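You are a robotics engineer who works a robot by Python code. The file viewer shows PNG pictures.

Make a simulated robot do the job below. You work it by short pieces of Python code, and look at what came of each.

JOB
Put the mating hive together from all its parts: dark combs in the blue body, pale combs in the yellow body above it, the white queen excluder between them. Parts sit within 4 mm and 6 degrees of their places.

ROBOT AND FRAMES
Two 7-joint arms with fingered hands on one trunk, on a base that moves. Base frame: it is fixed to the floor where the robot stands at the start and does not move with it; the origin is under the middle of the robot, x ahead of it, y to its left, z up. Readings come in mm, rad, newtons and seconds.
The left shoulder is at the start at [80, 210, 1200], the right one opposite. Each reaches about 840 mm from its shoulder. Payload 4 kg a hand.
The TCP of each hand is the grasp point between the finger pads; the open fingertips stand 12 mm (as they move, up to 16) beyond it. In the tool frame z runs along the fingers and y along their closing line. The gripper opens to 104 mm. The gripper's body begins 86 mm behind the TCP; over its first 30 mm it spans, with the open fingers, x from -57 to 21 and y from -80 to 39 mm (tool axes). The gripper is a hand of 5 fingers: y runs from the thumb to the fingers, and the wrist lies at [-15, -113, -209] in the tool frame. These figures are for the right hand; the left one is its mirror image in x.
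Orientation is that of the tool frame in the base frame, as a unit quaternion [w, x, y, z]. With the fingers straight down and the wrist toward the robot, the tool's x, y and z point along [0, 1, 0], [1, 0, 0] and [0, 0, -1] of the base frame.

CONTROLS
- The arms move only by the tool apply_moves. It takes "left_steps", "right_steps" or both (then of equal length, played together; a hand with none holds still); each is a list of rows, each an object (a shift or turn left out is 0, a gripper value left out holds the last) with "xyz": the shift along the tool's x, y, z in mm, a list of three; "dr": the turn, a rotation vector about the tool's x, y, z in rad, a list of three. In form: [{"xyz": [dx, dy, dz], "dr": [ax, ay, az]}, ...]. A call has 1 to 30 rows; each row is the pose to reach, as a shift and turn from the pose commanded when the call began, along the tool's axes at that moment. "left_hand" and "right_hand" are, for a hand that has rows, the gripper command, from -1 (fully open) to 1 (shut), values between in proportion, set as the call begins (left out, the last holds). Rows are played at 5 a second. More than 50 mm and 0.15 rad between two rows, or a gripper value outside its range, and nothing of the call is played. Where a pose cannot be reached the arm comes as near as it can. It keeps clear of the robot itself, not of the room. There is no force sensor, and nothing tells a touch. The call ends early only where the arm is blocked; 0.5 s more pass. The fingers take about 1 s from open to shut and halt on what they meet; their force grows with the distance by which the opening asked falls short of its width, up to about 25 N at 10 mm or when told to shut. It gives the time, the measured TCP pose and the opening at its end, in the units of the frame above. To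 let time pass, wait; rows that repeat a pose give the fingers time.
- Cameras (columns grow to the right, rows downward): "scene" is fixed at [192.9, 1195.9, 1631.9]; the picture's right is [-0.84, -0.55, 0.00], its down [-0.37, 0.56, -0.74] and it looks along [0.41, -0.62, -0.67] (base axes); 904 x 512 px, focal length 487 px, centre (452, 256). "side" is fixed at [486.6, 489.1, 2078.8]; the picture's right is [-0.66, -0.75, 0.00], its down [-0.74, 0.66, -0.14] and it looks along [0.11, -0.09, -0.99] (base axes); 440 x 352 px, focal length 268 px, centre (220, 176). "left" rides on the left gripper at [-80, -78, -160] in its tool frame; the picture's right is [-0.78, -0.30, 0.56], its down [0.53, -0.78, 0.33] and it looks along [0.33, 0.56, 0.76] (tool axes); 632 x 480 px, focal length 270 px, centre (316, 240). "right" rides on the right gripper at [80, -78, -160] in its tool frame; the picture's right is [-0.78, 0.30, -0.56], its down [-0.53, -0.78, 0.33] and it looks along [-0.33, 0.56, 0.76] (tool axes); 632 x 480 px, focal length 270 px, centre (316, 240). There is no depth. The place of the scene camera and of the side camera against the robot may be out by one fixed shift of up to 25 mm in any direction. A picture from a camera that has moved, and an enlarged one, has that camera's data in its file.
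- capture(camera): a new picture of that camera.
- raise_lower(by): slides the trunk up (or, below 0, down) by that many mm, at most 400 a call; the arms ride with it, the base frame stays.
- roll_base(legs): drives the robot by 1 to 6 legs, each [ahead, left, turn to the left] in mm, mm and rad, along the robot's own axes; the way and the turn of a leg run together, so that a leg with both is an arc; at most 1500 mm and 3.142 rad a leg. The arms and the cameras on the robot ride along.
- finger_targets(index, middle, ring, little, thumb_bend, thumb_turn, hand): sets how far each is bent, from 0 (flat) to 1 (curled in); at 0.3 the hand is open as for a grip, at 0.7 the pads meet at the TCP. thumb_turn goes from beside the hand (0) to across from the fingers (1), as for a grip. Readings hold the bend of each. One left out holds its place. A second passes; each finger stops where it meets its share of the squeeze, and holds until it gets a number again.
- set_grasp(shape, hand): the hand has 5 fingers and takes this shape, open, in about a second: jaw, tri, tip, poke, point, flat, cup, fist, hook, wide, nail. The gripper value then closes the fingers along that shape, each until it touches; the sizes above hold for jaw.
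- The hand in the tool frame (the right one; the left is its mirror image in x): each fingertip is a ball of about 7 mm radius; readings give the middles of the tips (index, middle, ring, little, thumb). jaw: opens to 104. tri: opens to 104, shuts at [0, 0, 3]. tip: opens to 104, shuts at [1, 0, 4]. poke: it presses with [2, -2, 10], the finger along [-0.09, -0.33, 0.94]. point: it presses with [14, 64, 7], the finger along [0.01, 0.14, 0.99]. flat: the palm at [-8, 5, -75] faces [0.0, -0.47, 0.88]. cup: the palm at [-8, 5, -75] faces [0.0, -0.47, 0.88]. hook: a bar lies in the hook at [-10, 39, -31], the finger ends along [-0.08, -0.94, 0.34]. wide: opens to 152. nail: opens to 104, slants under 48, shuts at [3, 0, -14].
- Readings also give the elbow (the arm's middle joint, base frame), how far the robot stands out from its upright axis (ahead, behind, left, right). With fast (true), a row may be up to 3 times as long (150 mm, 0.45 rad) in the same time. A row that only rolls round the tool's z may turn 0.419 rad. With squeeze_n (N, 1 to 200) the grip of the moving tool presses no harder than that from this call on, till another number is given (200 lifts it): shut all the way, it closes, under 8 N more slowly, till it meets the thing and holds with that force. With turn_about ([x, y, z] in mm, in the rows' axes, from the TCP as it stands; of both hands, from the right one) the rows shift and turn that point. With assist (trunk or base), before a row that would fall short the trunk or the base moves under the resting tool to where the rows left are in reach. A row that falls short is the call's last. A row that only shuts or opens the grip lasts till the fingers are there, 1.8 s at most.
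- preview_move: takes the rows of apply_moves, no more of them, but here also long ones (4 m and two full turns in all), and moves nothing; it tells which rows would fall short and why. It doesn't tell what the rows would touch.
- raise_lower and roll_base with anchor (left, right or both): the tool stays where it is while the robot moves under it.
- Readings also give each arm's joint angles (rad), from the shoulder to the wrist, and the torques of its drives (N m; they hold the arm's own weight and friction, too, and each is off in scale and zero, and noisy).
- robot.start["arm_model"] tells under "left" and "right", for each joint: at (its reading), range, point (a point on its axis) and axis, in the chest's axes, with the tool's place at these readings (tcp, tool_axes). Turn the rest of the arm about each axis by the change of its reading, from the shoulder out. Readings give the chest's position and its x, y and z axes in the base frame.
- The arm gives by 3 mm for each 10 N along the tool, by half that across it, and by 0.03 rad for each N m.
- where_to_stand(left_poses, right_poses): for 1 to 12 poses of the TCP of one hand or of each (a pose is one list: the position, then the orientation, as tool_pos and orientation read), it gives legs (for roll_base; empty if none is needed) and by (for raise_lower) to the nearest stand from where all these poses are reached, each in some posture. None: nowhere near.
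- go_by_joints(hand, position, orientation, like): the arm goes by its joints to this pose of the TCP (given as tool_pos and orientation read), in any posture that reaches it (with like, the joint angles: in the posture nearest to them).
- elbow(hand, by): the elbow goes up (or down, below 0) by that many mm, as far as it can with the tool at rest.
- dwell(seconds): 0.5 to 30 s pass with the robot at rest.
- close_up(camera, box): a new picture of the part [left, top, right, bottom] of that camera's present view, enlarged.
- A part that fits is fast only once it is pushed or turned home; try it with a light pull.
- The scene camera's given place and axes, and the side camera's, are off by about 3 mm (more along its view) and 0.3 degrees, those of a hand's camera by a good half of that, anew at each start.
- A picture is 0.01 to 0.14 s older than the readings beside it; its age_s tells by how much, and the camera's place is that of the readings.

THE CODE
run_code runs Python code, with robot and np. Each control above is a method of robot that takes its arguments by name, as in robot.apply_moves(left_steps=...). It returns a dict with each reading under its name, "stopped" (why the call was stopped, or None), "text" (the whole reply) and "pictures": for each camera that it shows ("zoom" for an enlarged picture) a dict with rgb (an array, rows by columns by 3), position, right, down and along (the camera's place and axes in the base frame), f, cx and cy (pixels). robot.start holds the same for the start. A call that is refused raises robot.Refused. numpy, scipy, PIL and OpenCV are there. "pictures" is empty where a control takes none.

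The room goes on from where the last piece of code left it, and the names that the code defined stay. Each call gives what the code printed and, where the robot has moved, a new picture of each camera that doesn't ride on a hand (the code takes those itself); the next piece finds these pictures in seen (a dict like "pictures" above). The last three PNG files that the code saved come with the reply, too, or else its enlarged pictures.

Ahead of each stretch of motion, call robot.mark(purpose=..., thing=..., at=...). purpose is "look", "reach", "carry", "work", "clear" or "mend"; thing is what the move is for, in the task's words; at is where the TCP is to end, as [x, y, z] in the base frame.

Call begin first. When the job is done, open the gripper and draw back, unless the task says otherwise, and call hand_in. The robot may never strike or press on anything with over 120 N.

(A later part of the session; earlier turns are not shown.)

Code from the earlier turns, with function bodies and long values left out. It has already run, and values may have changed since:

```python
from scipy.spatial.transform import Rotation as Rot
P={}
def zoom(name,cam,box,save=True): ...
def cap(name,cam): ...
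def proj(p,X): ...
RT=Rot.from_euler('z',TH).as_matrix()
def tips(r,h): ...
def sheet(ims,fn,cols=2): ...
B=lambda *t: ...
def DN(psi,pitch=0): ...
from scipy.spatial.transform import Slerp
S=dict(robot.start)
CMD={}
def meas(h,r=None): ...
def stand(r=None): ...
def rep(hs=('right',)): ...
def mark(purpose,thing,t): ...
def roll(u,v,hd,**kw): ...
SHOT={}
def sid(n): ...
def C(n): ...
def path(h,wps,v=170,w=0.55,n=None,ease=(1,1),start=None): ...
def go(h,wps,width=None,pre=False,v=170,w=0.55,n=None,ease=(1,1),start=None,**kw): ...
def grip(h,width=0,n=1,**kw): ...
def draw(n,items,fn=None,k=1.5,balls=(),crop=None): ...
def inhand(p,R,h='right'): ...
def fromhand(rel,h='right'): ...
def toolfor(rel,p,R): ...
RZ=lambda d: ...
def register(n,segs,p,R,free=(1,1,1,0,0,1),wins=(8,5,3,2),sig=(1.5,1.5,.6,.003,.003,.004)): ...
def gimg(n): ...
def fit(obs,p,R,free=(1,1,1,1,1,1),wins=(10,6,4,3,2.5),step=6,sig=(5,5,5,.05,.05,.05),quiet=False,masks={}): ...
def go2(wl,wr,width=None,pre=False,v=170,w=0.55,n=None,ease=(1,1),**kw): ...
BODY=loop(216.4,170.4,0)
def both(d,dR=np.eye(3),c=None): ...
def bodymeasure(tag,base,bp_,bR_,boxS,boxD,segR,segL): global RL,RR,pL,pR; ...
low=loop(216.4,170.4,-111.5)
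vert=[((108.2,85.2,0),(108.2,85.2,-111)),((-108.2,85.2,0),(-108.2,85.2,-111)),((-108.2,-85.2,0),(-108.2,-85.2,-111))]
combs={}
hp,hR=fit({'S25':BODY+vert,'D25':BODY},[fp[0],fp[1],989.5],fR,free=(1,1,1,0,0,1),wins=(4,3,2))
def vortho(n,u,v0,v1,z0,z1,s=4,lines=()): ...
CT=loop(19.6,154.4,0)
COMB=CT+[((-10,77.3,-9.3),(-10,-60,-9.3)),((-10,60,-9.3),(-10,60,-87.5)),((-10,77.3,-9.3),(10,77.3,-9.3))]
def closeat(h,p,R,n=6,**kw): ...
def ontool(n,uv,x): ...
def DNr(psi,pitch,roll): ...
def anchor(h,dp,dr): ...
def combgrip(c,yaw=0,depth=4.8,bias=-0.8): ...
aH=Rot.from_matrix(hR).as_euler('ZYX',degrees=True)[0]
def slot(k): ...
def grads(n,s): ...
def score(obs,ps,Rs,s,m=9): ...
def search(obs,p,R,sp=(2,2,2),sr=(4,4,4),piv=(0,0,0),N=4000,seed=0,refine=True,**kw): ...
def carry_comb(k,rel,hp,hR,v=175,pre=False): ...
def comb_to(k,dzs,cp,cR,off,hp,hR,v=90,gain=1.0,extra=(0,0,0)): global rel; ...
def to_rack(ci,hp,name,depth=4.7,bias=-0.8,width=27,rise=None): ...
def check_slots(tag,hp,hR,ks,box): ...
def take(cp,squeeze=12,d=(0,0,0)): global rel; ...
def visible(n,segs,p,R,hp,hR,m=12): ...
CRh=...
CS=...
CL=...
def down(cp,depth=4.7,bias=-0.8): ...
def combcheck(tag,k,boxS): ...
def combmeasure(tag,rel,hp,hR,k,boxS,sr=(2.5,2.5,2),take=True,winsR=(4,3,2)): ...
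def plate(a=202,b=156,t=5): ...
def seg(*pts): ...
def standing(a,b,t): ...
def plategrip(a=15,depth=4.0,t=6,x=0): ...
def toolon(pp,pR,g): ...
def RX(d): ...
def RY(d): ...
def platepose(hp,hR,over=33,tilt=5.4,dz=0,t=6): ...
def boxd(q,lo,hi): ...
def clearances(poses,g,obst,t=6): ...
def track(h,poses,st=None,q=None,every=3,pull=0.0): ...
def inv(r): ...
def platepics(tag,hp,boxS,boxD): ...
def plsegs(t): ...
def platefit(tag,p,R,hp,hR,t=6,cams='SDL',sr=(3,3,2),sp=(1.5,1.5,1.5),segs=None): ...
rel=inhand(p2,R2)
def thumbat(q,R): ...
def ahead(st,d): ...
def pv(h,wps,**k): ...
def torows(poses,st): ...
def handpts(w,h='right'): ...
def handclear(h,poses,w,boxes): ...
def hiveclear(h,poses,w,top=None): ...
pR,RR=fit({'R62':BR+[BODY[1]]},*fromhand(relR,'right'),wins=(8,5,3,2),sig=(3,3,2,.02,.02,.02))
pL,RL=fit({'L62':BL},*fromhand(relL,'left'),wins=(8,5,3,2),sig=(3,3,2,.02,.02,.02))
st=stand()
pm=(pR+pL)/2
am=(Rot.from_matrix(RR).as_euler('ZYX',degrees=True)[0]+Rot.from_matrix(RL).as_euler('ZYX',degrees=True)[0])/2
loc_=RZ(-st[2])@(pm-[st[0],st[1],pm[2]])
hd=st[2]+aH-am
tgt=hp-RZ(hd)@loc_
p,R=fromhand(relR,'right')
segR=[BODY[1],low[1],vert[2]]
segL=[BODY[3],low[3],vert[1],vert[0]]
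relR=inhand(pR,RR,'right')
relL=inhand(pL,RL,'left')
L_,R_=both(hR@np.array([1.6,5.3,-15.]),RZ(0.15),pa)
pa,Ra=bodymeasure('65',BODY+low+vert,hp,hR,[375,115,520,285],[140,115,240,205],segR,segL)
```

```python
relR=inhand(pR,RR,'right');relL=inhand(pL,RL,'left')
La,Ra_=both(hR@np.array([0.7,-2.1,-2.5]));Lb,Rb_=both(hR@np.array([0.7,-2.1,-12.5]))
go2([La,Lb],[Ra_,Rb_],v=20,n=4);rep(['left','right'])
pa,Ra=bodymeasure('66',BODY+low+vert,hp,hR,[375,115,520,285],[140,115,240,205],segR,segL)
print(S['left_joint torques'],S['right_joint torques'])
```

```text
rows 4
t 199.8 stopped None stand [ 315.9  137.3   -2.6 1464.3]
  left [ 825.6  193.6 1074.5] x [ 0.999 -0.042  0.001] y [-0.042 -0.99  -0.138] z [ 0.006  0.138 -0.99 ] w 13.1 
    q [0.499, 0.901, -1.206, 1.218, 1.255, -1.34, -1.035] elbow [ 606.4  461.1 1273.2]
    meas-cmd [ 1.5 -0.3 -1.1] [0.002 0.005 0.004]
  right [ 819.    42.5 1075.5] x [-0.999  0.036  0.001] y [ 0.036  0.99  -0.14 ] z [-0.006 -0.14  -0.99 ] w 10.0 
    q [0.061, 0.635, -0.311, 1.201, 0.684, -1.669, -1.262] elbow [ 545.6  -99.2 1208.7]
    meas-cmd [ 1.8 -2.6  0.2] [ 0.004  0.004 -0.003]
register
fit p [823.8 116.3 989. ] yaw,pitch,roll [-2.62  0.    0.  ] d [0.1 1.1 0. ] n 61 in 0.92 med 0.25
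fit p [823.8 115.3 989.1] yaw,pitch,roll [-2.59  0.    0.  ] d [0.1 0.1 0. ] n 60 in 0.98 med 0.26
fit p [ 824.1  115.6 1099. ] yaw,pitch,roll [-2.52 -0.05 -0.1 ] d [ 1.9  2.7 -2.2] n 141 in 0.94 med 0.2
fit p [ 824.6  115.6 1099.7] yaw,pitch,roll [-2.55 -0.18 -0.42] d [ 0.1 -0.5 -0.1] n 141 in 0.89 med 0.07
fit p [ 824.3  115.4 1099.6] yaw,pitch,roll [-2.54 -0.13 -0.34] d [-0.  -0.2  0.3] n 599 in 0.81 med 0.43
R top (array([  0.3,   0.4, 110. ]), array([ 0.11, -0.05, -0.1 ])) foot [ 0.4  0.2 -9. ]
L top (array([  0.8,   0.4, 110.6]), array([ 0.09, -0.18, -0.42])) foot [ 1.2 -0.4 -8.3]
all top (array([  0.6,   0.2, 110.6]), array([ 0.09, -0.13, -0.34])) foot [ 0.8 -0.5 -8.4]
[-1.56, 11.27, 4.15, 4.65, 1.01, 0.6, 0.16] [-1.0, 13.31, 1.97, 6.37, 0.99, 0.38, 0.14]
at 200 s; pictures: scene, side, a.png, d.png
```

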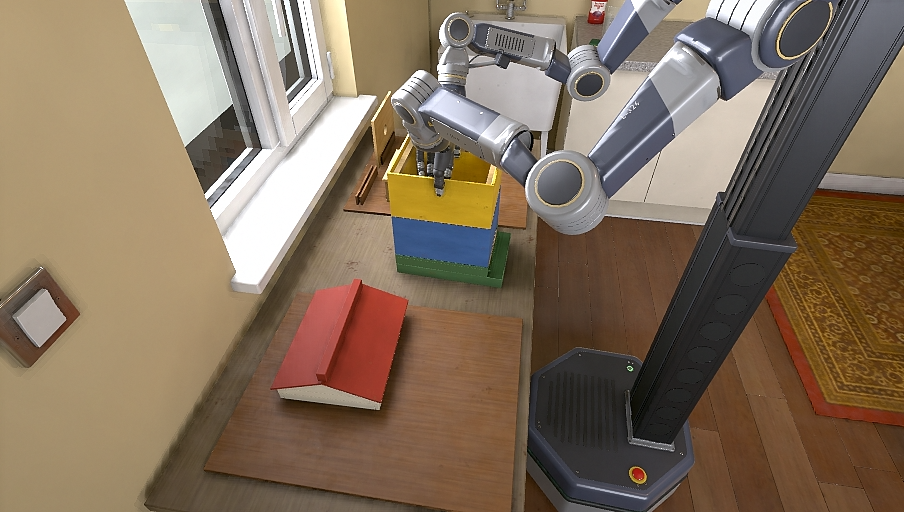

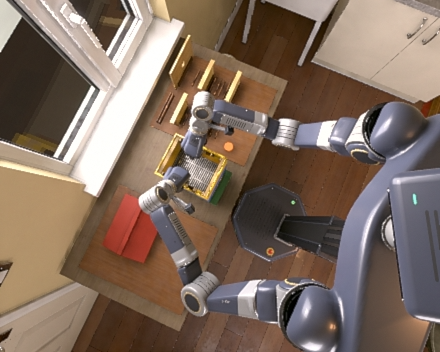

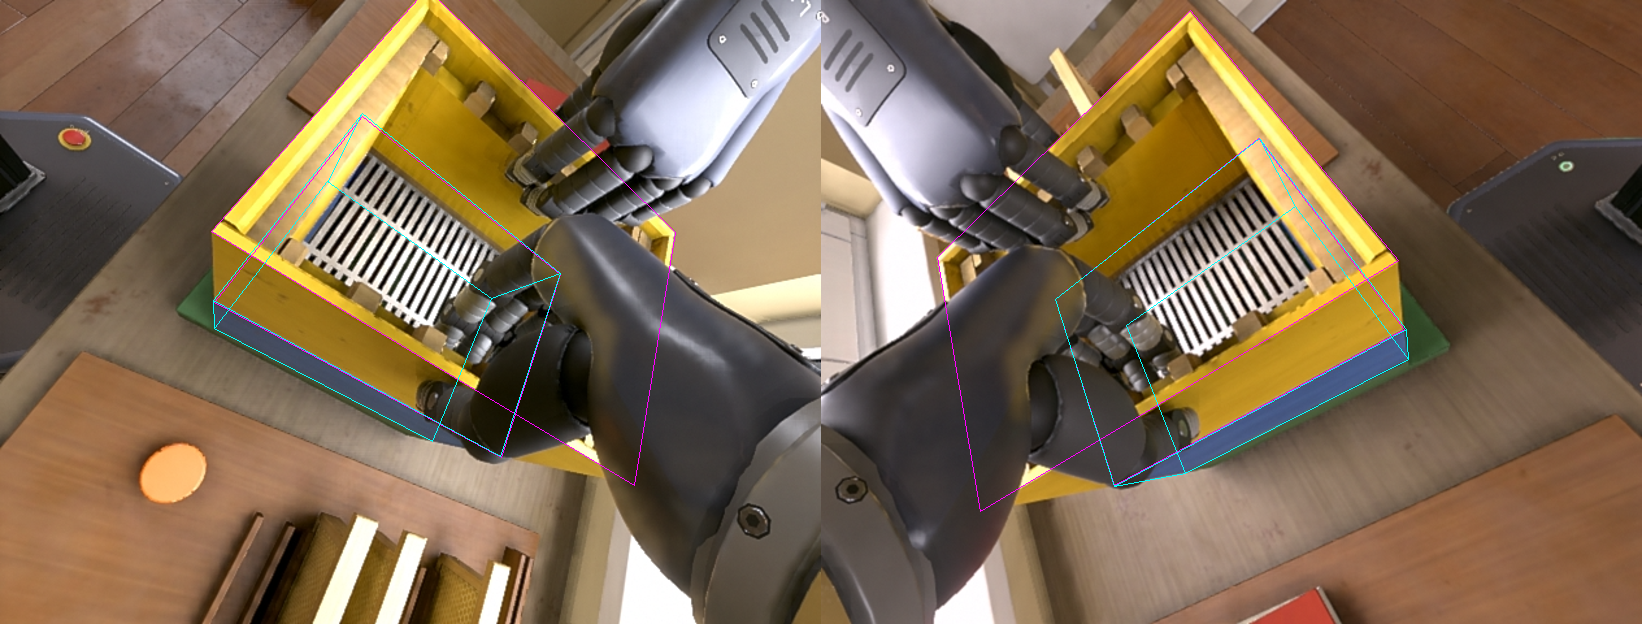

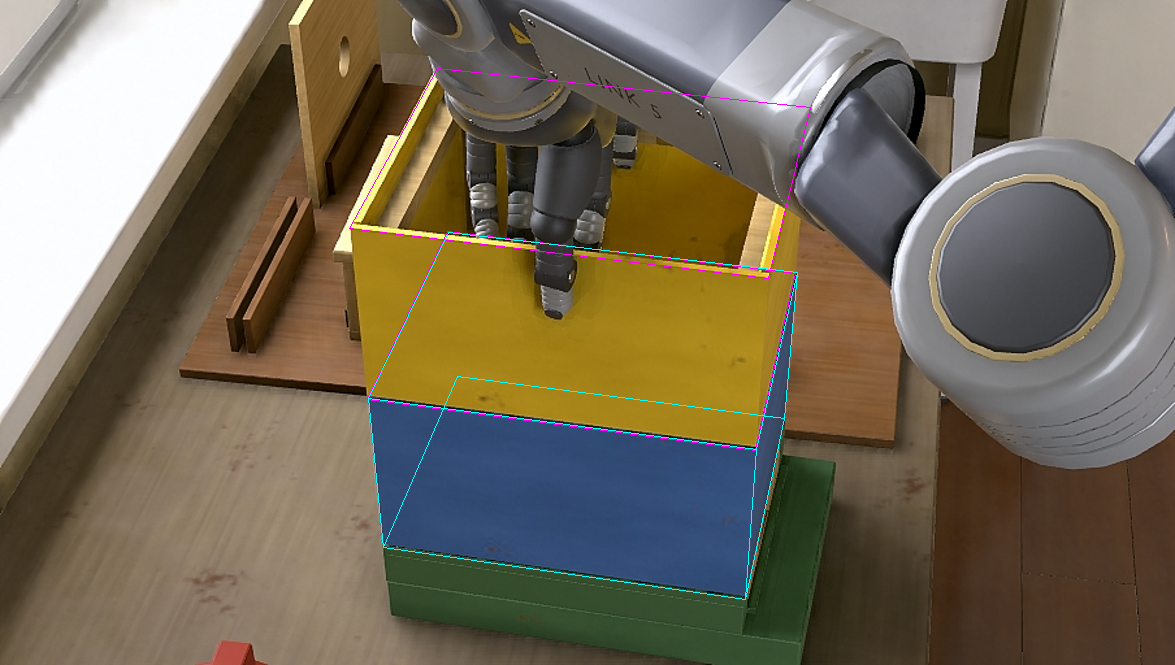

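```python
mark('clear','yellow body',meas('right')[0]+[0,0,60]);grip('both',width=33,n=1);rep(['left','right'])
relR=inhand(pR,RR,'right');relL=inhand(pL,RL,'left')
pa,Ra=bodymeasure('67',BODY+low+vert,hp,hR,[375,130,520,285],[140,115,240,205],segR,segL)
print(S['left_joint torques'],S['right_joint torques'])
for h in ('left','right'): print(np.round((tips(S,h)@RT-pa)@Ra,1).tolist())
```

```text
t 201.2 stopped None stand [ 315.9  137.3   -2.6 1462.6]
  left [ 825.2  191.1 1075.5] x [ 0.999 -0.042 -0.001] y [-0.042 -0.989 -0.139] z [ 0.004  0.138 -0.99 ] w 33.8 
    q [0.497, 0.902, -1.206, 1.218, 1.251, -1.34, -1.028] elbow [ 605.   462.4 1273.1]
    meas-cmd [ 1.1 -2.8 -0.1] [0.003 0.007 0.004]
  right [ 818.7   42.4 1075.4] x [-0.999  0.04   0.001] y [ 0.04   0.989 -0.14 ] z [-0.007 -0.14  -0.99 ] w 31.1 
    q [0.061, 0.635, -0.311, 1.199, 0.681, -1.667, -1.26] elbow [ 545.6  -99.2 1208.7]
    meas-cmd [ 1.5 -2.7  0.1] [ 0.004  0.004 -0.006]
register
fit p [823.4 115.1 989. ] yaw,pitch,roll [-2.62  0.    0.  ] d [-0.4 -0.1 -0. ] n 61 in 0.93 med 0.24
fit p [823.3 115.5 989. ] yaw,pitch,roll [-2.58  0.    0.  ] d [-0.4  0.3  0. ] n 59 in 1.0 med 0.25
fit p [ 823.2  114.9 1098.7] yaw,pitch,roll [-2.57 -0.11  0.33] d [-1.2 -0.7 -0.3] n 139 in 0.92 med 0.02
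fit p [ 824.1  114.8 1098.8] yaw,pitch,roll [-2.56  0.09  0.01] d [-0.8 -0.5 -0.8] n 138 in 0.93 med 0.04
fit p [ 823.7  114.8 1099. ] yaw,pitch,roll [-2.53 -0.07  0.05] d [ 0.  -0.   0.3] n 611 in 0.8 med 0.42
R top (array([ -0.5,  -0.3, 109.7]), array([ 0.07, -0.11,  0.33])) foot [-0.3  0.4 -9.3]
L top (array([  0.5,  -0.4, 109.8]), array([0.08, 0.09, 0.01])) foot [ 0.3 -0.4 -9.2]
all top (array([ -0. ,  -0.4, 110. ]), array([ 0.1 , -0.07,  0.05])) foot [ 0.1 -0.3 -9. ]
[-0.86, 10.01, 3.33, 3.99, 0.53, 0.38, 0.1] [-0.14, 11.42, 1.5, 4.79, 0.63, 0.13, 0.0]
[[-7.6, 53.8, -29.7], [8.8, 53.0, -30.5], [24.4, 52.6, -27.1], [39.7, 48.5, -15.9], [-2.2, 100.4, -22.8]]
[[-7.4, -50.2, -30.5], [8.9, -49.0, -31.7], [26.1, -48.5, -27.2], [41.7, -45.3, -15.1], [-1.0, -98.2, -22.9]]
at 201 s; pictures: scene, side, a.png, d.png
```

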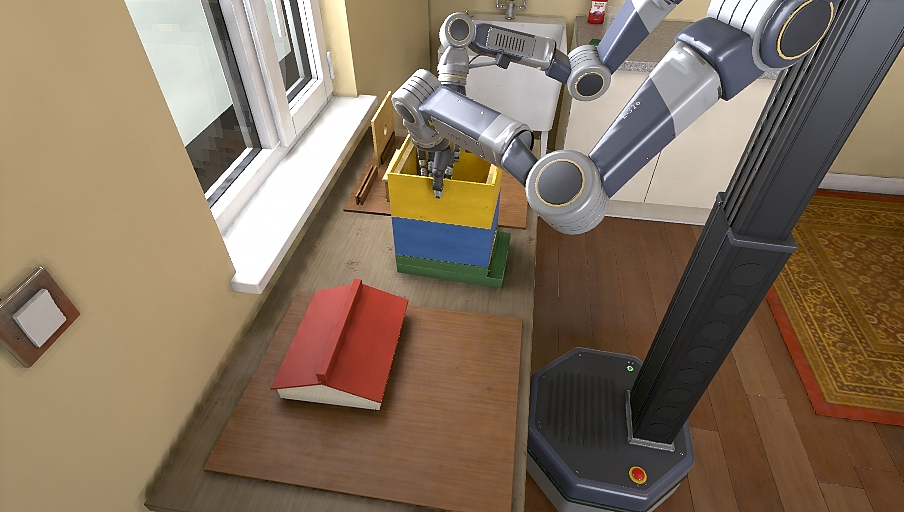

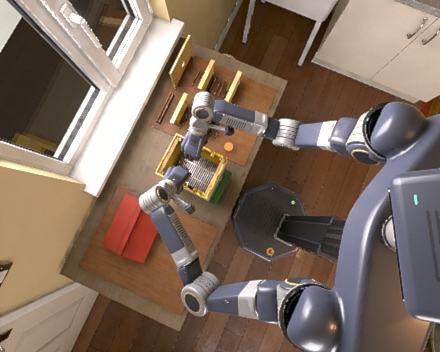

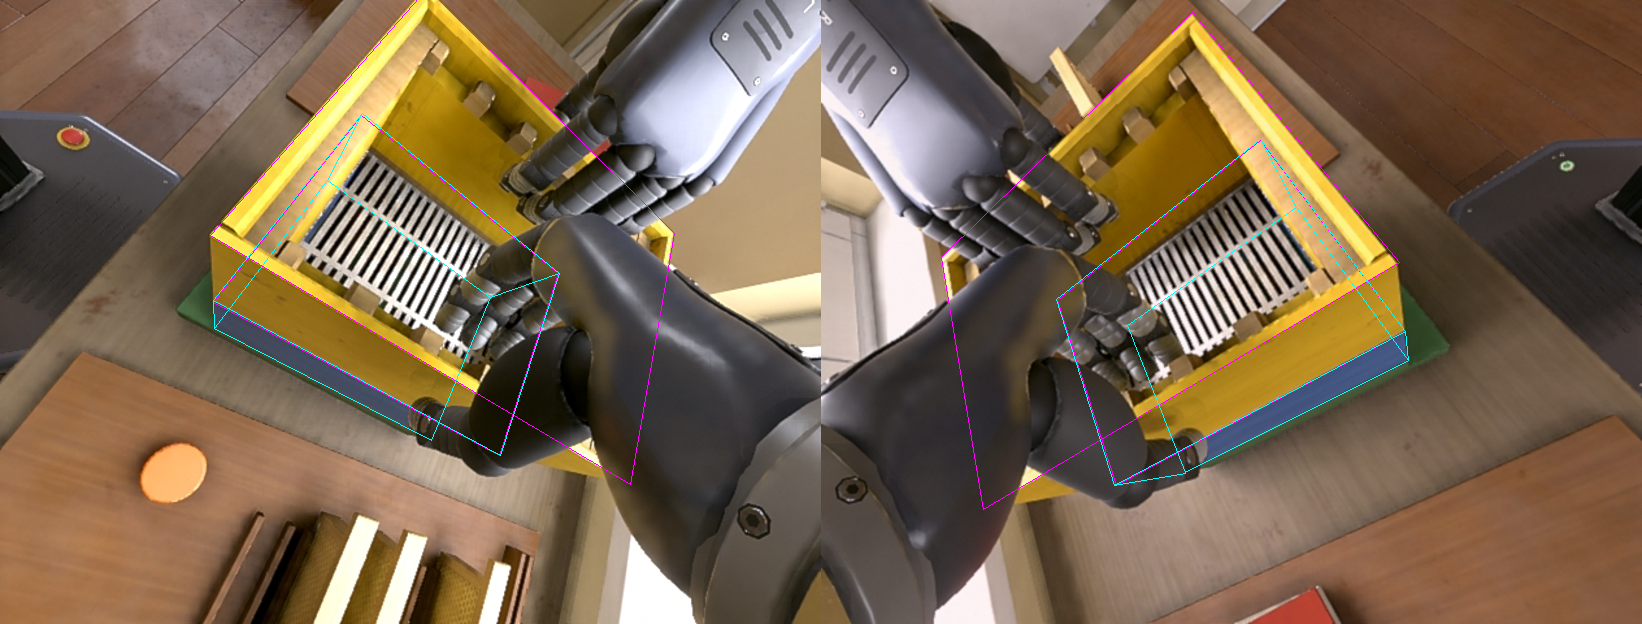

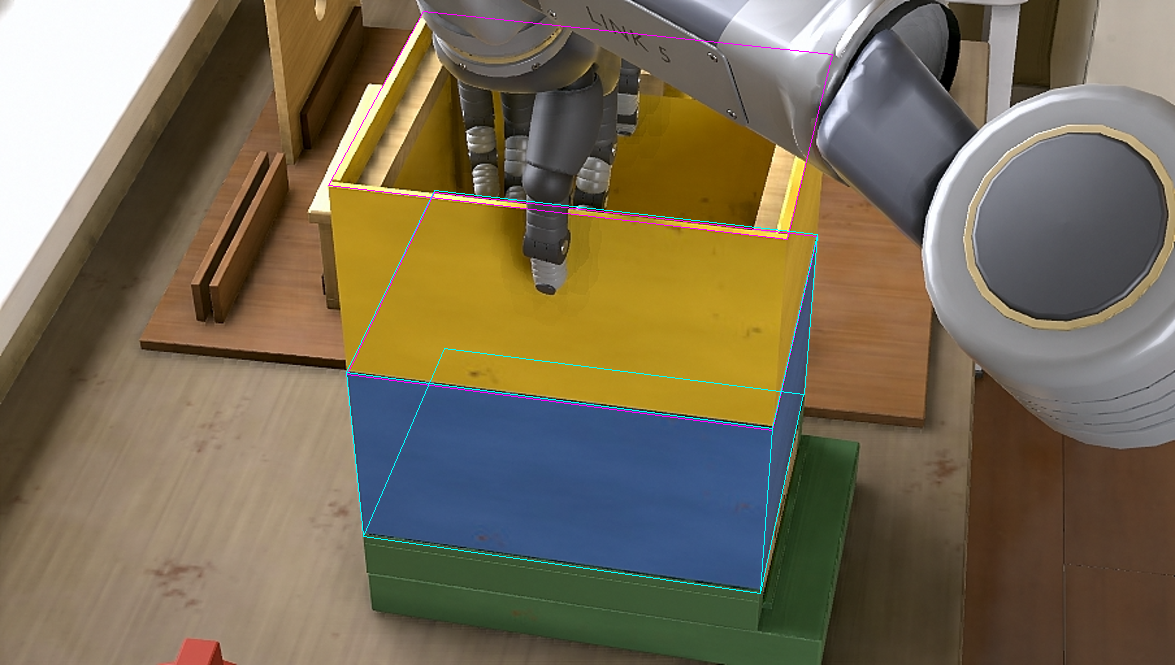

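```python
bluep,blueR=hp.copy(),hR.copy()
hp=np.array([823.7,114.9,1099.0]);hR=RZ(-2.56);aH=-2.56
RG=DNr(0,-3,3.5)
stC=np.array([317.3,-8.4,14.9,1463.])
def asnow(p,R,sT):
    """the pose now that becomes (p,R) once the robot stands at sT"""
    s=stand();M=RZ(s[2]-sT[2]);return M@(np.array(p,float)-[sT[0],sT[1],0])+[s[0],s[1],0],M@R
g5=combgrip(combs[5],0,4.7,0);print(combs[5],g5[0])
Rt=asnow(g5[0]+[0,0,48],RG,stC);Lt=asnow([626,397,1168],DN(-62),stC);print(Rt[0],Lt[0])
tp,tR=meas('right');lp,lR=meas('left');sl=Slerp([0,1],Rot.from_matrix([tR,Rt[1]]))
wr=[(tp+[0,0,46],tR),(np.array([850,-45,1128.]),sl(0.3).as_matrix()),(np.array([915,-150,1040.]),sl(0.8).as_matrix()),Rt]
wl=[(lp+[0,0,46],lR),(lp+[-25,75,82],Slerp([0,1],Rot.from_matrix([lR,Lt[1]]))(0.3).as_matrix()),Lt]
pr,_=path('right',wr,v=170,w=0.6);n=len(pr);pl_,_=path('left',wl,n=n)
print(n,hiveclear('right',pr,31),hiveclear('left',pl_,33))
q=track('right',pr,every=4);track('left',pl_,every=6)
for ci in (5,9,3,2,6):
    gg=combgrip(combs[ci],0,4.7,0);track('right',[gg],stC,q)
for k in (1,5):
    gg=combgrip(slot(k)+[0,0,115],aH,4.7,0);track('right',[gg],stC,q)
go2(wl,wr,pre=True,n=n)
```

```text
[1018.62 -126.5   916.1 ] [1018.438 -125.21   915.294]
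[ 949.694 -184.389  963.294] [ 731.917  431.472 1168.   ]
19 [-23, 6, 9, 11, 16, 31, 48, 60, 72, 84, 96, 110, 126, 142, 137, 127, 117, 112, 111] [-30, -12, 5, 19, 28, 35, 42, 51, 61, 74, 88, 102, 116, 130, 145, 159, 174, 185, 191]
0 [ 819.   42. 1092.] [0.06, 0.67, -0.31, 1.2, 0.69, -1.7, -1.23] m 0.31 e 0.0 [ 553. -100. 1215.]
4 [ 835.   -8. 1127.] [0.14, 0.64, -0.22, 1.35, 0.63, -1.7, -1.01] m 0.31 e 0.0 [ 543. -112. 1210.]
8 [ 866.  -77. 1119.] [0.22, 0.58, -0.13, 1.37, 0.51, -1.53, -0.79] m 0.48 e 0.0 [ 527. -119. 1202.]
12 [ 898. -128. 1069.] [0.23, 0.52, -0.06, 1.28, 0.34, -1.21, -0.51] m 0.79 e 0.0 [ 510. -113. 1192.]
16 [ 937. -173.  993.] [0.17, 0.54, 0.02, 0.96, 0.09, -0.82, -0.08] m 0.92 e 0.0 [ 519. -107. 1196.]
18 [ 950. -184.  963.] [0.15, 0.59, 0.04, 0.78, -0.03, -0.68, 0.1] m 0.75 e 0.0 [ 532. -106. 1203.]
0 [ 825.  191. 1084.] [0.48, 0.93, -1.19, 1.2, 1.27, -1.36, -1.03] m 0.65 e 0.0 [ 608.  458. 1277.]
6 [ 807.  248. 1154.] [0.69, 0.96, -1.14, 1.43, 1.33, -1.52, -0.96] m 0.48 e 0.0 [ 584.  502. 1285.]
12 [ 769.  348. 1165.] [1.05, 0.88, -1.13, 1.58, 1.38, -1.65, -1.07] m 0.36 e 0.0 [ 509.  542. 1266.]
18 [ 732.  431. 1168.] [1.31, 0.84, -1.1, 1.59, 1.44, -1.76, -1.22] m 0.25 e 0.0 [ 450.  556. 1258.]
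0 [1018. -125.  915.] [0.16, 0.64, 0.04, 0.54, -0.04, -0.49, 0.1] m 0.51 e 0.0 [ 609. -175. 1211.]
0 [ 972. -325.  915.] [0.61, 0.56, 0.08, 0.67, 0.46, -0.65, -0.69] m 0.63 e 0.0 [ 582. -240. 1199.]
0 [ 926. -125.  915.] [0.12, 0.27, 0.04, 1.06, -0.04, -0.63, 0.14] m 1.02 e 0.0 [ 507. -183. 1169.]
0 [ 880. -125.  915.] [0.1, 0.12, 0.04, 1.23, -0.06, -0.65, 0.17] m 1.2 e 0.0 [ 461. -190. 1163.]
0 [ 834. -325.  915.] [0.62, 0.1, 0.21, 1.25, 0.52, -0.84, -0.81] m 1.17 e 0.0 [ 459. -193. 1163.]
0 [ 894.  113. 1198.] [-0.39, 0.73, -0.11, 1.4, -0.37, -1.57, 0.71] m 0.44 e 0.0 [ 595.  -82. 1226.]
0 [ 754.  119. 1198.] [-0.55, 0.51, -0.26, 1.77, -0.48, -1.85, 0.89] m 0.16 e 0.0 [ 541. -102. 1193.]
rows 19
every row is in reach
left fingertips at the last pose, as now bent (base frame): [[494.0, 675.0, 1162.0], [508.0, 684.0, 1162.0], [521.0, 693.0, 1166.0], [534.0, 700.0, 1178.0], [471.0, 717.0, 1163.0]]
right fingertips at the last pose, as now bent (base frame): [[963.0, 235.0, 961.0], [966.0, 218.0, 960.0], [968.0, 201.0, 963.0], [971.0, 186.0, 974.0], [916.0, 223.0, 959.0]]
at 201 s; pictures: scene, side
```

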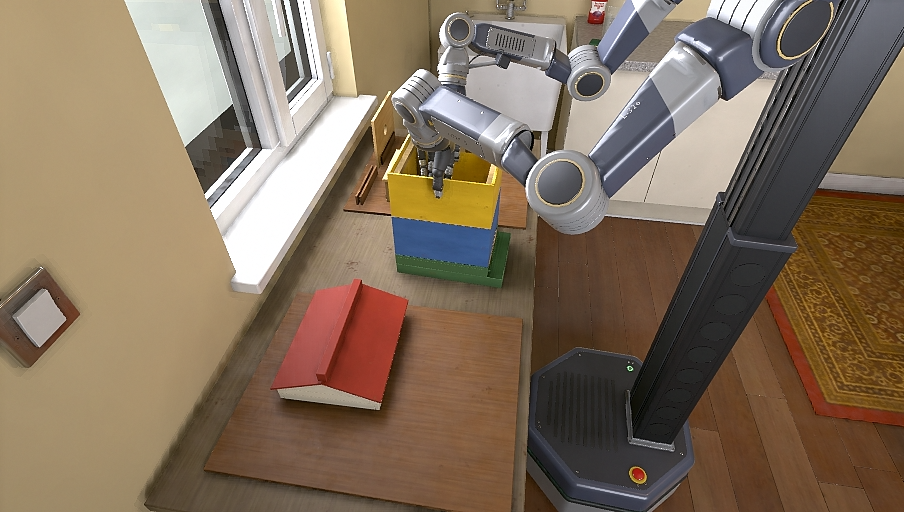

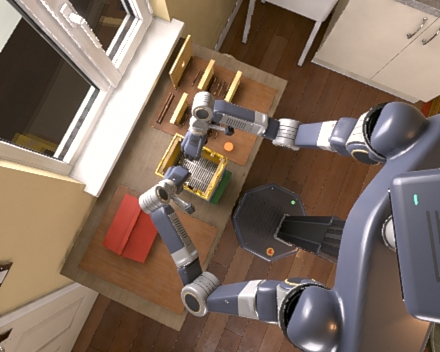

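```python
wr=[(tp+[0,0,55],tR),(np.array([850,-45,1138.]),sl(0.3).as_matrix()),(np.array([915,-150,1045.]),sl(0.8).as_matrix()),Rt]
wl[0]=(lp+[0,0,52],lR)
pr,_=path('right',wr,v=170,w=0.6);n=len(pr);print(hiveclear('right',pr,31))
mark('reach','pale comb 1',g5[0])
go2(wl,wr,n=n);rep(['left','right'])
if not S['stopped']:
    roll(316,-8.4,14.9);rep(['left','right'])
zoom('Rr','right',[100,100,420,440])
cp,cR=search({'Rr':COMB},combs[5],RZ(0),sp=(1.5,1.5,0.3),sr=(.1,.1,.3),N=1500,free=(1,1,0,0,0,1))
draw('Rr',[(COMB,cp,cR)],'d.png',balls=list(tips(S,'right')),k=1.2)
```

```text
[-23, 9, 18, 20, 23, 35, 51, 64, 74, 85, 97, 110, 125, 143, 140, 129, 118, 112, 111]
rows 19
t 205.5 stopped None stand [ 315.9  137.3   -2.6 1463.3]
  left [ 730.8  433.  1166.8] x [ 0.984  0.181 -0.001] y [ 0.181 -0.984  0.002] z [-0.    -0.002 -1.   ] w 31.2 
    q [1.339, 0.827, -1.096, 1.614, 1.433, -1.773, -1.218] elbow [ 449.   554.1 1252.5]
    meas-cmd [-0.4 -1.9 -0.1] [0.001 0.007 0.002]
  right [ 948.7 -184.3  963.2] x [0.296 0.953 0.062] y [ 0.952 -0.299  0.058] z [ 0.073  0.042 -0.996] w 31.1 
    q [0.152, 0.572, 0.052, 0.817, -0.012, -0.681, 0.075] elbow [ 527.8 -101.9 1200.9]
    meas-cmd [-1.4 -3.  -1.5] [ 0.003 -0.001 -0.006]
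leg [ -15.586 -145.434    0.305]
t 207.4 stopped None stand [ 315.1   -5.3   14.7 1463.8]
  left [ 624.1  394.8 1165.7] x [0.884 0.467 0.   ] y [ 0.467 -0.884  0.004] z [ 0.002 -0.004 -1.   ] w 31.2 
    q [1.34, 0.824, -1.096, 1.614, 1.433, -1.77, -1.222] elbow [ 319.   430.4 1252.7]
    meas-cmd [ 0.6 -7.3 -1.2] [-0.003  0.005  0.004]
  right [1015.4 -128.5  962.8] x [-0.004  0.998  0.065] y [ 0.998 -0.     0.058] z [ 0.058  0.066 -0.996] w 31.1 
    q [0.152, 0.572, 0.052, 0.817, -0.014, -0.681, 0.075] elbow [ 587.8 -177.  1201. ]
    meas-cmd [ 0.1 -6.9 -1.9] [ 0.008 -0.    -0.003]
fit p [1019.7 -124.2  915.9] yaw,pitch,roll [-0.14 -0.01 -0.04] d [-0.  0.  0.] n 90 in 0.92 med 0.56
at 207 s; pictures: scene, side, d.png
```

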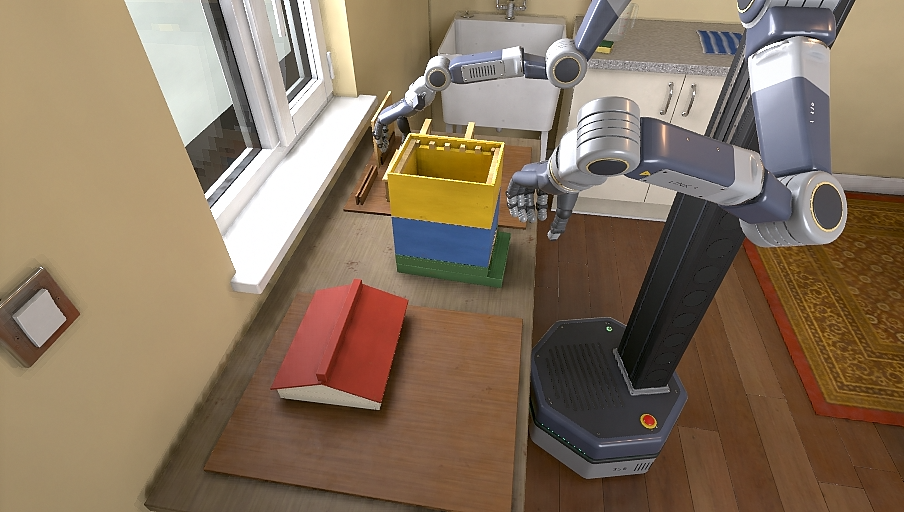

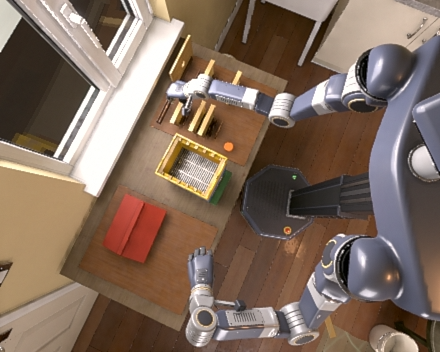

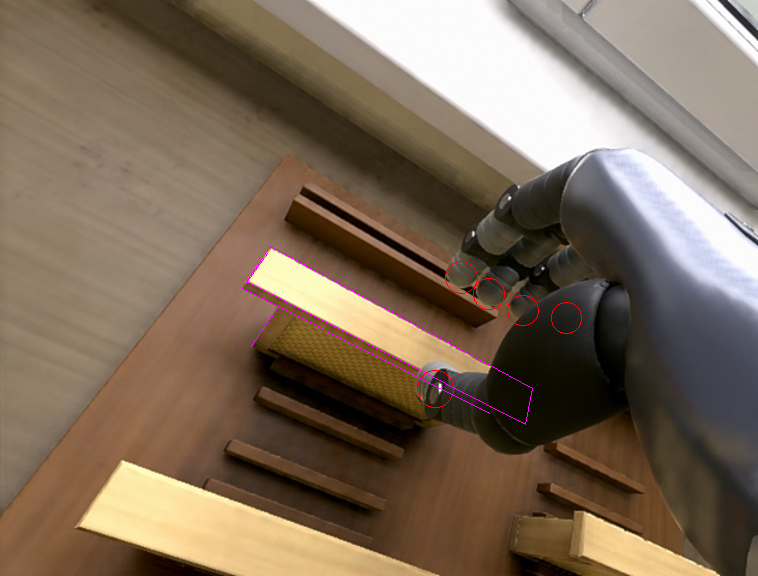

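```python
zoom('S68','scene',[375,120,520,240]);zoom('D68','side',[140,120,240,205])
h2,h2R=fit({'S68':BODY+vert+[low[3]],'D68':BODY},hp,hR,free=(1,1,1,0,0,1),wins=(4,3,2))
p,R=meas('right');CMD['right']=(p+[0.5,1.5,0.8],R);CMD['left']=meas('left')
gg=combgrip([cp[0],cp[1],916.2],0,4.7,0)
go('right',[(gg[0]+[0,0.5,22],RG),(gg[0]-[0.2,-0.8,-0.3],RG)],v=80,start=CMD['right']);rep()
print('  off target',np.round(meas('right')[0]-gg[0],1),'J6',S['right_joint torques'][5],'tips',np.round(tips(S,'right')@RT-[cp[0],cp[1],916.2],1).tolist())
```

```text
fit p [ 823.8  115.  1099. ] yaw,pitch,roll [-2.54  0.    0.  ] d [0.1 0.1 0. ] n 458 in 0.91 med 0.25
rows 5
t 208.7 stopped None stand [ 315.1   -5.2   14.7 1462.6]
  right [1019.1 -122.   914.6] x [-0.005  0.998  0.059] y [0.998 0.002 0.055] z [ 0.055  0.059 -0.997] w 31.1 
    q [0.15, 0.641, 0.051, 0.546, -0.03, -0.482, 0.091] elbow [ 609.7 -174.9 1211.5]
    meas-cmd [-0.2  0.1 -1.1] [-0.002 -0.003  0.002]
  off target [-0.4  0.9 -0.8] J6 0.99 tips [[22.7, 8.0, -3.7], [24.2, -8.2, -5.6], [23.8, -25.7, -2.0], [24.6, -42.0, 9.5], [-25.8, 1.6, -5.9]]
at 209 s; pictures: scene, side, 466_zoom.png, 467_zoom.png
```

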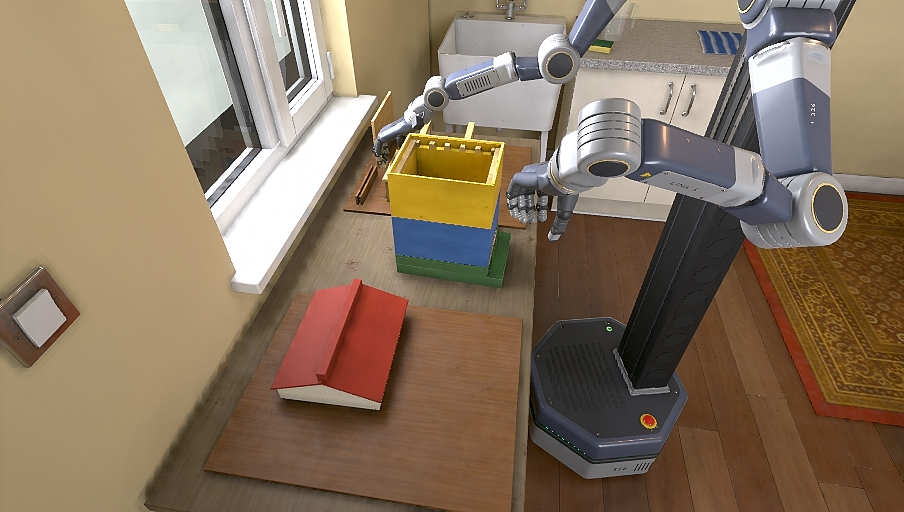

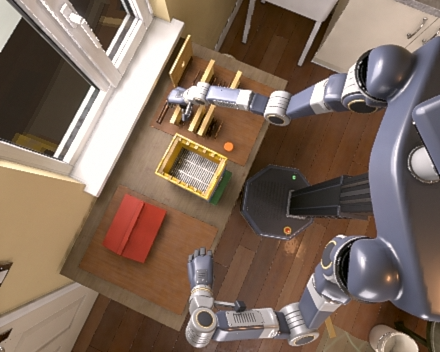

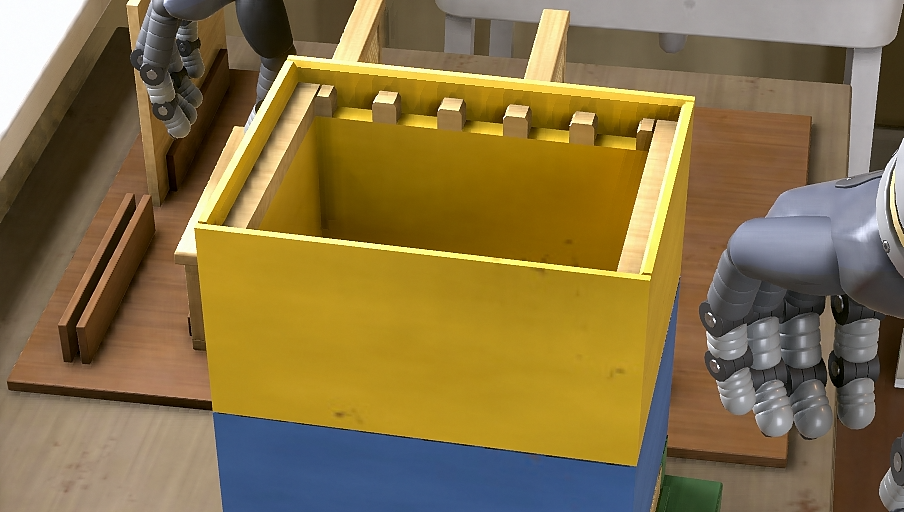

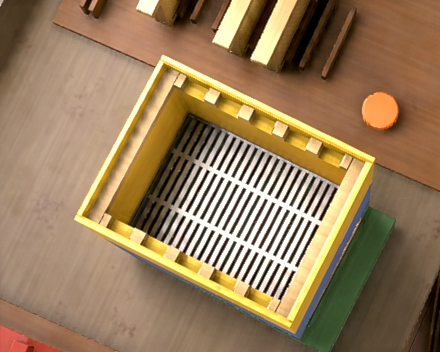

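```python
hp,hR=h2,h2R;aH=Rot.from_matrix(hR).as_euler('ZYX',degrees=True)[0]
cp,cR=take(cp,10)
carry_comb(2,rel,hp,hR,pre=True)
```

```text
t 210.3 stopped None stand [ 315.1   -5.2   14.7 1462.6]
  right [1018.9 -121.7  914.8] x [-0.006  0.998  0.059] y [0.998 0.003 0.055] z [ 0.055  0.059 -0.997] w 14.7 
    q [0.15, 0.641, 0.051, 0.548, -0.028, -0.482, 0.087] elbow [ 607.3 -172.9 1208.2]
    meas-cmd [-0.4  0.4 -0.9] [-0.002 -0.003  0.003]
fit p [1018.9 -126.3  915.8] yaw,pitch,roll [-1.15  1.9  -0.21] d [-0.4 -0.4  0. ] n 83 in 0.96 med 0.6
  tips [[13.4, 10.8, -2.9], [14.4, -5.7, -4.7], [14.2, -23.4, -2.2], [10.8, -39.5, 8.9], [-15.7, 5.1, -5.5]]
clearance 10.0
rows 18
every row is in reach
right fingertips at the last pose, as now bent (base frame): [[745.0, 475.0, 1193.0], [751.0, 459.0, 1192.0], [758.0, 443.0, 1193.0], [760.0, 427.0, 1205.0], [719.0, 457.0, 1191.0]]
at 210 s; pictures: scene, side, d.png
```

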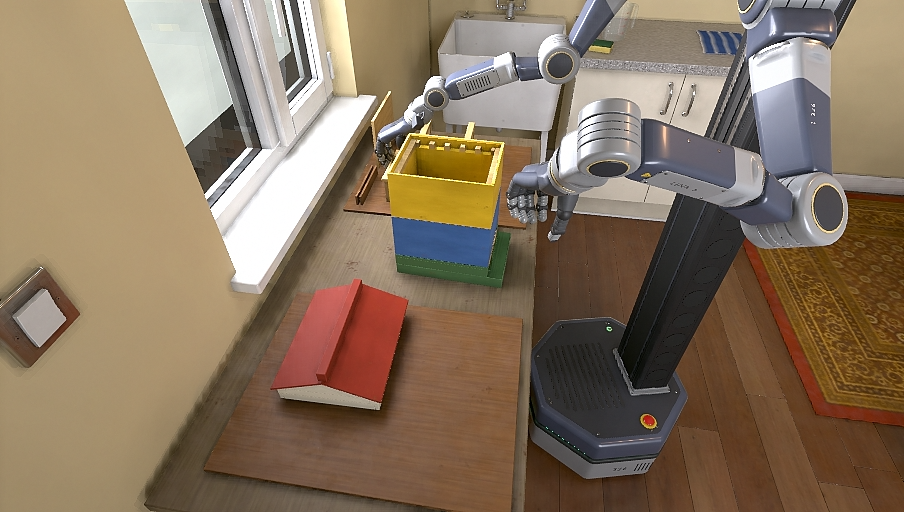

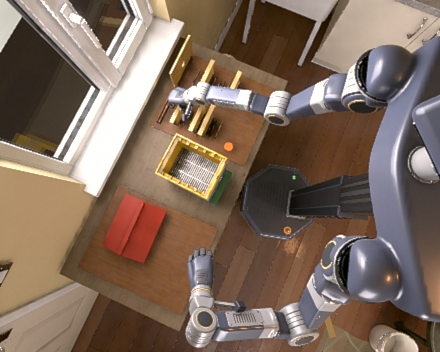

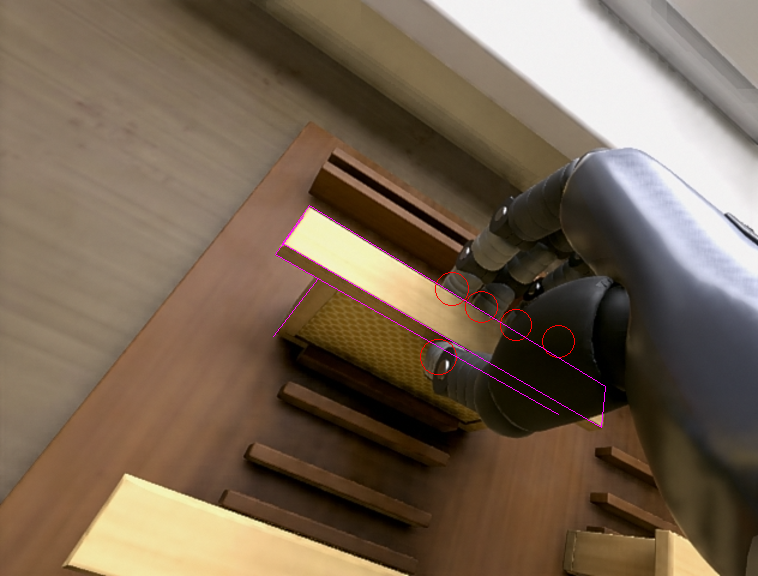

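```python
mark('carry','pale comb 1',toolfor(rel,slot(2),hR)[0]); carry_comb(2,rel,hp,hR); rep(['right'])
BH=[380,65,530,200];BLo=[380,95,530,205];BC=[380,122,515,200]
cp,cR,off=combmeasure('69',rel,hp,hR,2,BH)
```

```text
clearance 10.0
rows 18
t 215.0 stopped None stand [ 315.1   -5.2   14.7 1463.3]
  right [ 858.3  117.4 1195. ] x [0.016 0.998 0.063] y [ 0.996 -0.021  0.085] z [ 0.086  0.062 -0.994] w 14.7 
    q [-0.405, 0.632, -0.175, 1.541, -0.386, -1.604, 0.745] elbow [ 575.6  -94.8 1210.3]
    meas-cmd [-2.4  0.  -0.8] [-0.001  0.     0.004]
fit p [ 825.2  114.4 1099.3] yaw,pitch,roll [-2.52  0.    0.  ] d [ 1.4 -0.6  0.3] n 102 in 0.92 med 0.04
fit p [ 824.3  115.6 1098.9] yaw,pitch,roll [-2.47  0.    0.  ] d [ 0.5  0.6 -0.1] n 207 in 0.86 med 0.24
by hand: comb - slot [ -2.   -0.  111.5] [0.  0.2 0.1]
fit p [ 860.2  113.1 1197. ] yaw,pitch,roll [-4.5  -1.28  0.33] d [ 1.1 -0.6 -0.4] n 399 in 0.81 med 0.53
comb - slot [  1.4  -0.2 112.8] yaw,pitch,roll [-2.  -1.3  0.3] ends [array([  4.3,  -0.2, 113.3]), array([ -1. ,  -0.1, 112.4])]
tips [[9.4, 11.3, -4.6], [11.0, -5.2, -6.4], [11.3, -21.5, -3.7], [8.9, -39.1, 7.5], [-19.5, 4.6, -6.4]]
at 215 s; pictures: scene, side, a.png
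```

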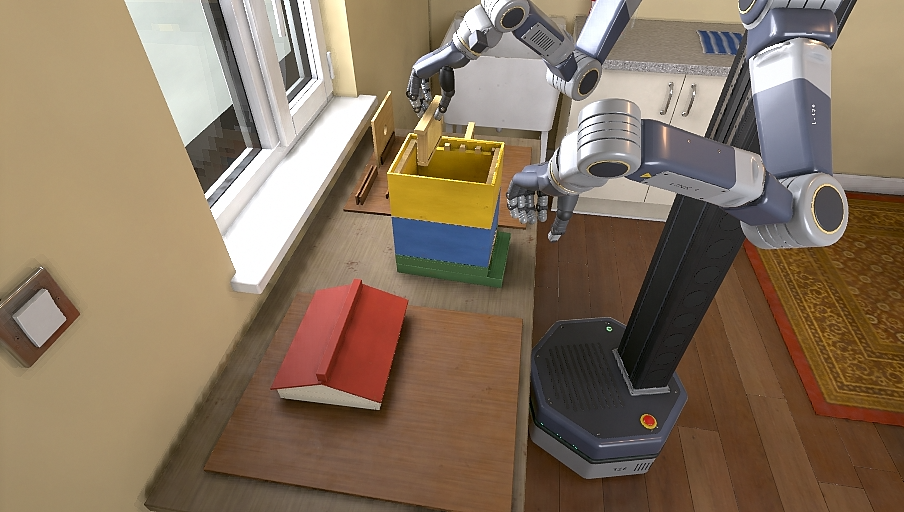

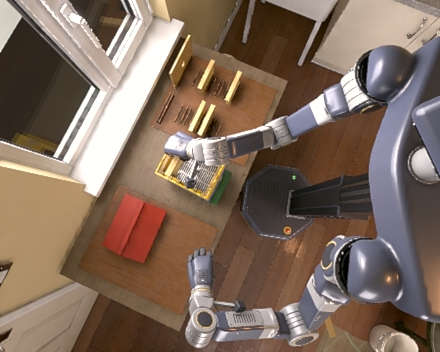

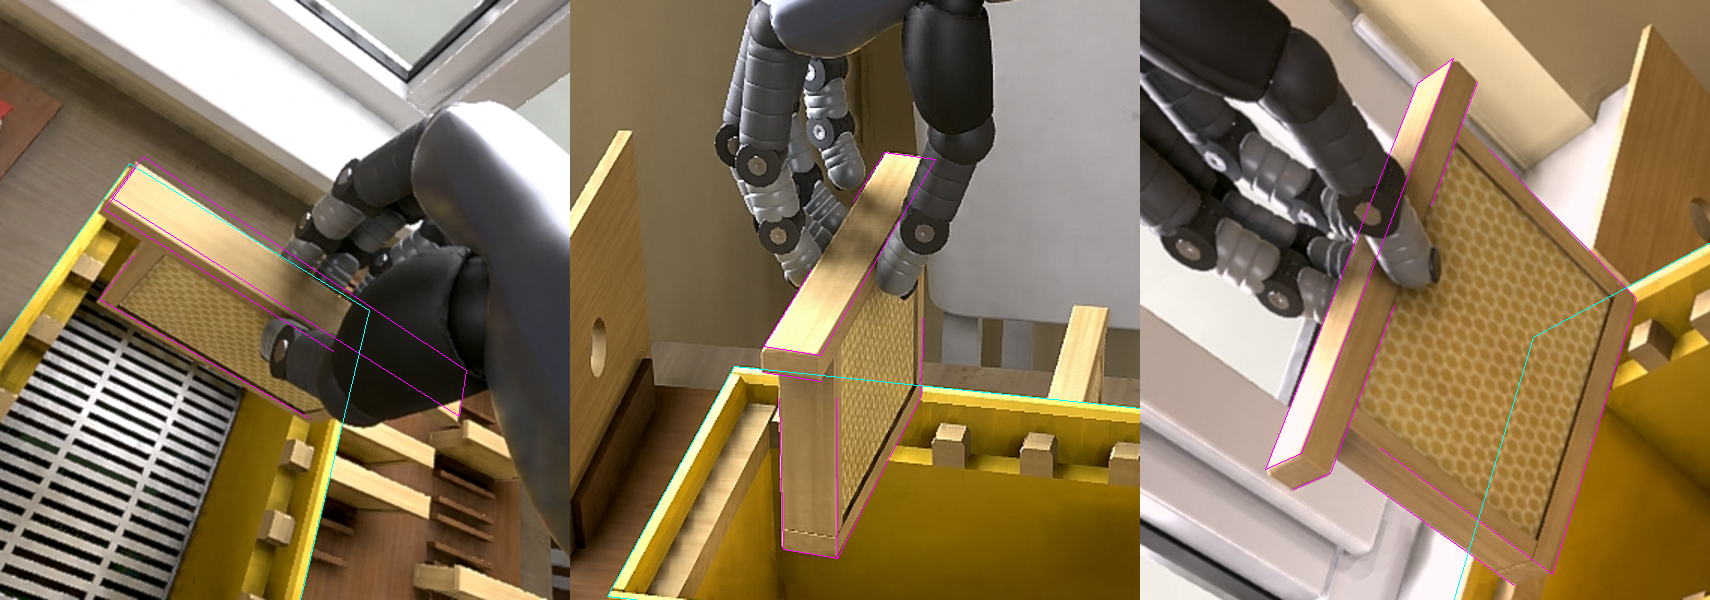

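```python
print(np.round(np.array(CS),1).tolist());print(np.round(np.array(CL),1).tolist());print(np.round(np.array(CT),1).tolist())
def combSL(tag,p,R,k,boxS=None,sr=(2,2,2),sp=(1.8,1.5,1.5)):
    if boxS is not None:
        zoom('R'+tag,'right',[60,70,420,450]);zoom('S'+tag,'scene',boxS)
        c=cap('Lfull','left');q=proj(c,B(hp+[0,0,25]));zoom('L'+tag,'left',[max(0,q[0]-85),max(0,q[1]-80),q[0]+85,q[1]+70])
    SHOT.pop(sid('L'+tag),None);SHOT.pop(sid('R'+tag),None)
    register('L'+tag,BODY+[vert[1],vert[2]],hp,hR,wins=(6,4,3,2))
    obs={n+tag:visible(n+tag,sg,p,R,hp,hR) for n,sg in (('S',CS),('L',CL))}
    cp,cR=search(obs,p,R,piv=(0,0,-7),sp=sp,sr=sr)
    s=slot(k);e=hR.T@(cp-s);ang=Rot.from_matrix(hR.T@cR).as_euler('ZYX',degrees=True)
    print('by hand',np.round(hR.T@(p-s),1),'| comb - slot',np.round(e,1),'yaw,pitch,roll',np.round(ang,1),'ends',[np.round(hR.T@(cp+cR@[0,y,-9.3]-s)+[0,-y,9.3],1) for y in (77,-77)])
    print('tips',np.round((tips(S,'right')@RT-cp)@cR,1).tolist(),'J6',S['right_joint torques'][5])
    ims=[];obs['R'+tag]=CRh
    for n in 'RSL':
        q=proj(C(n+tag),B(cp+[0,0,-20]));H,W=P[n+tag]['rgb'].shape[:2];x0=int(np.clip(q[0]-190,0,W-380));y0=int(np.clip(q[1]-200,0,H-400))
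        ims.append(draw(n+tag,[(obs[n+tag],cp,cR),(BODY,hp,hR)],None,k=1.5,crop=(x0,y0,x0+380,y0+400)))
    sheet(ims,'a.png',3)
    return cp,cR
cp,cR=combSL('69',*fromhand(rel),2)
```

```text
[[[9.8, 77.2, 0.0], [9.8, 20.0, 0.0]], [[9.8, -35.0, 0.0], [9.8, -77.2, 0.0]], [[9.8, -77.2, 0.0], [-9.8, -77.2, 0.0]], [[-9.8, -77.2, 0.0], [-9.8, 77.2, 0.0]], [[-9.8, 77.2, 0.0], [9.8, 77.2, 0.0]], [[-10.0, 77.3, -9.3], [10.0, 77.3, -9.3]], [[-10.0, 60.0, -25.0], [-10.0, 60.0, -87.5]], [[10.0, 60.0, -28.0], [10.0, 60.0, -87.5]], [[-10.0, 60.0, -87.5], [10.0, 60.0, -87.5]], [[-10.0, 60.0, -87.5], [-10.0, -60.0, -87.5]], [[-10.0, -60.0, -87.5], [-10.0, -60.0, -55.0]]]
[[[9.8, 77.2, 0.0], [9.8, -77.2, 0.0]], [[9.8, -77.2, 0.0], [-9.8, -77.2, 0.0]], [[-9.8, -77.2, 0.0], [-9.8, 77.2, 0.0]], [[-9.8, 77.2, 0.0], [9.8, 77.2, 0.0]], [[-10.0, 77.3, -9.3], [10.0, 77.3, -9.3]], [[-10.0, 77.3, -9.3], [-10.0, 15.0, -9.3]], [[-10.0, -25.0, -9.3], [-10.0, -77.3, -9.3]], [[-10.0, 60.0, -20.0], [-10.0, 60.0, -87.5]], [[10.0, 60.0, -28.0], [10.0, 60.0, -87.5]], [[-10.0, -60.0, -20.0], [-10.0, -60.0, -87.5]], [[-10.0, 60.0, -87.5], [-10.0, -60.0, -87.5]]]
[[[9.8, 77.2, 0.0], [9.8, -77.2, 0.0]], [[9.8, -77.2, 0.0], [-9.8, -77.2, 0.0]], [[-9.8, -77.2, 0.0], [-9.8, 77.2, 0.0]], [[-9.8, 77.2, 0.0], [9.8, 77.2, 0.0]]]
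fit p [ 824.3  115.6 1098.9] yaw,pitch,roll [-2.47  0.    0.  ] d [ 0.5  0.6 -0.1] n 207 in 0.86 med 0.24
fit p [ 861.3  112.7 1196.7] yaw,pitch,roll [-4.47 -0.54  0.34] d [ 0.8 -0.3 -0.3] n 352 in 0.85 med 0.43
by hand [ -0.6  -0.6 111.8] | comb - slot [  2.5  -0.7 112.5] yaw,pitch,roll [-1.9 -0.5  0.3] ends [array([  5.2,  -0.6, 113. ]), array([  0. ,  -0.6, 112.1])]
tips [[9.8, 11.1, -3.9], [11.4, -5.3, -5.6], [11.6, -21.6, -3.0], [9.1, -39.2, 8.2], [-19.0, 4.5, -6.1]] J6 0.77
at 215 s; pictures: a.png
```

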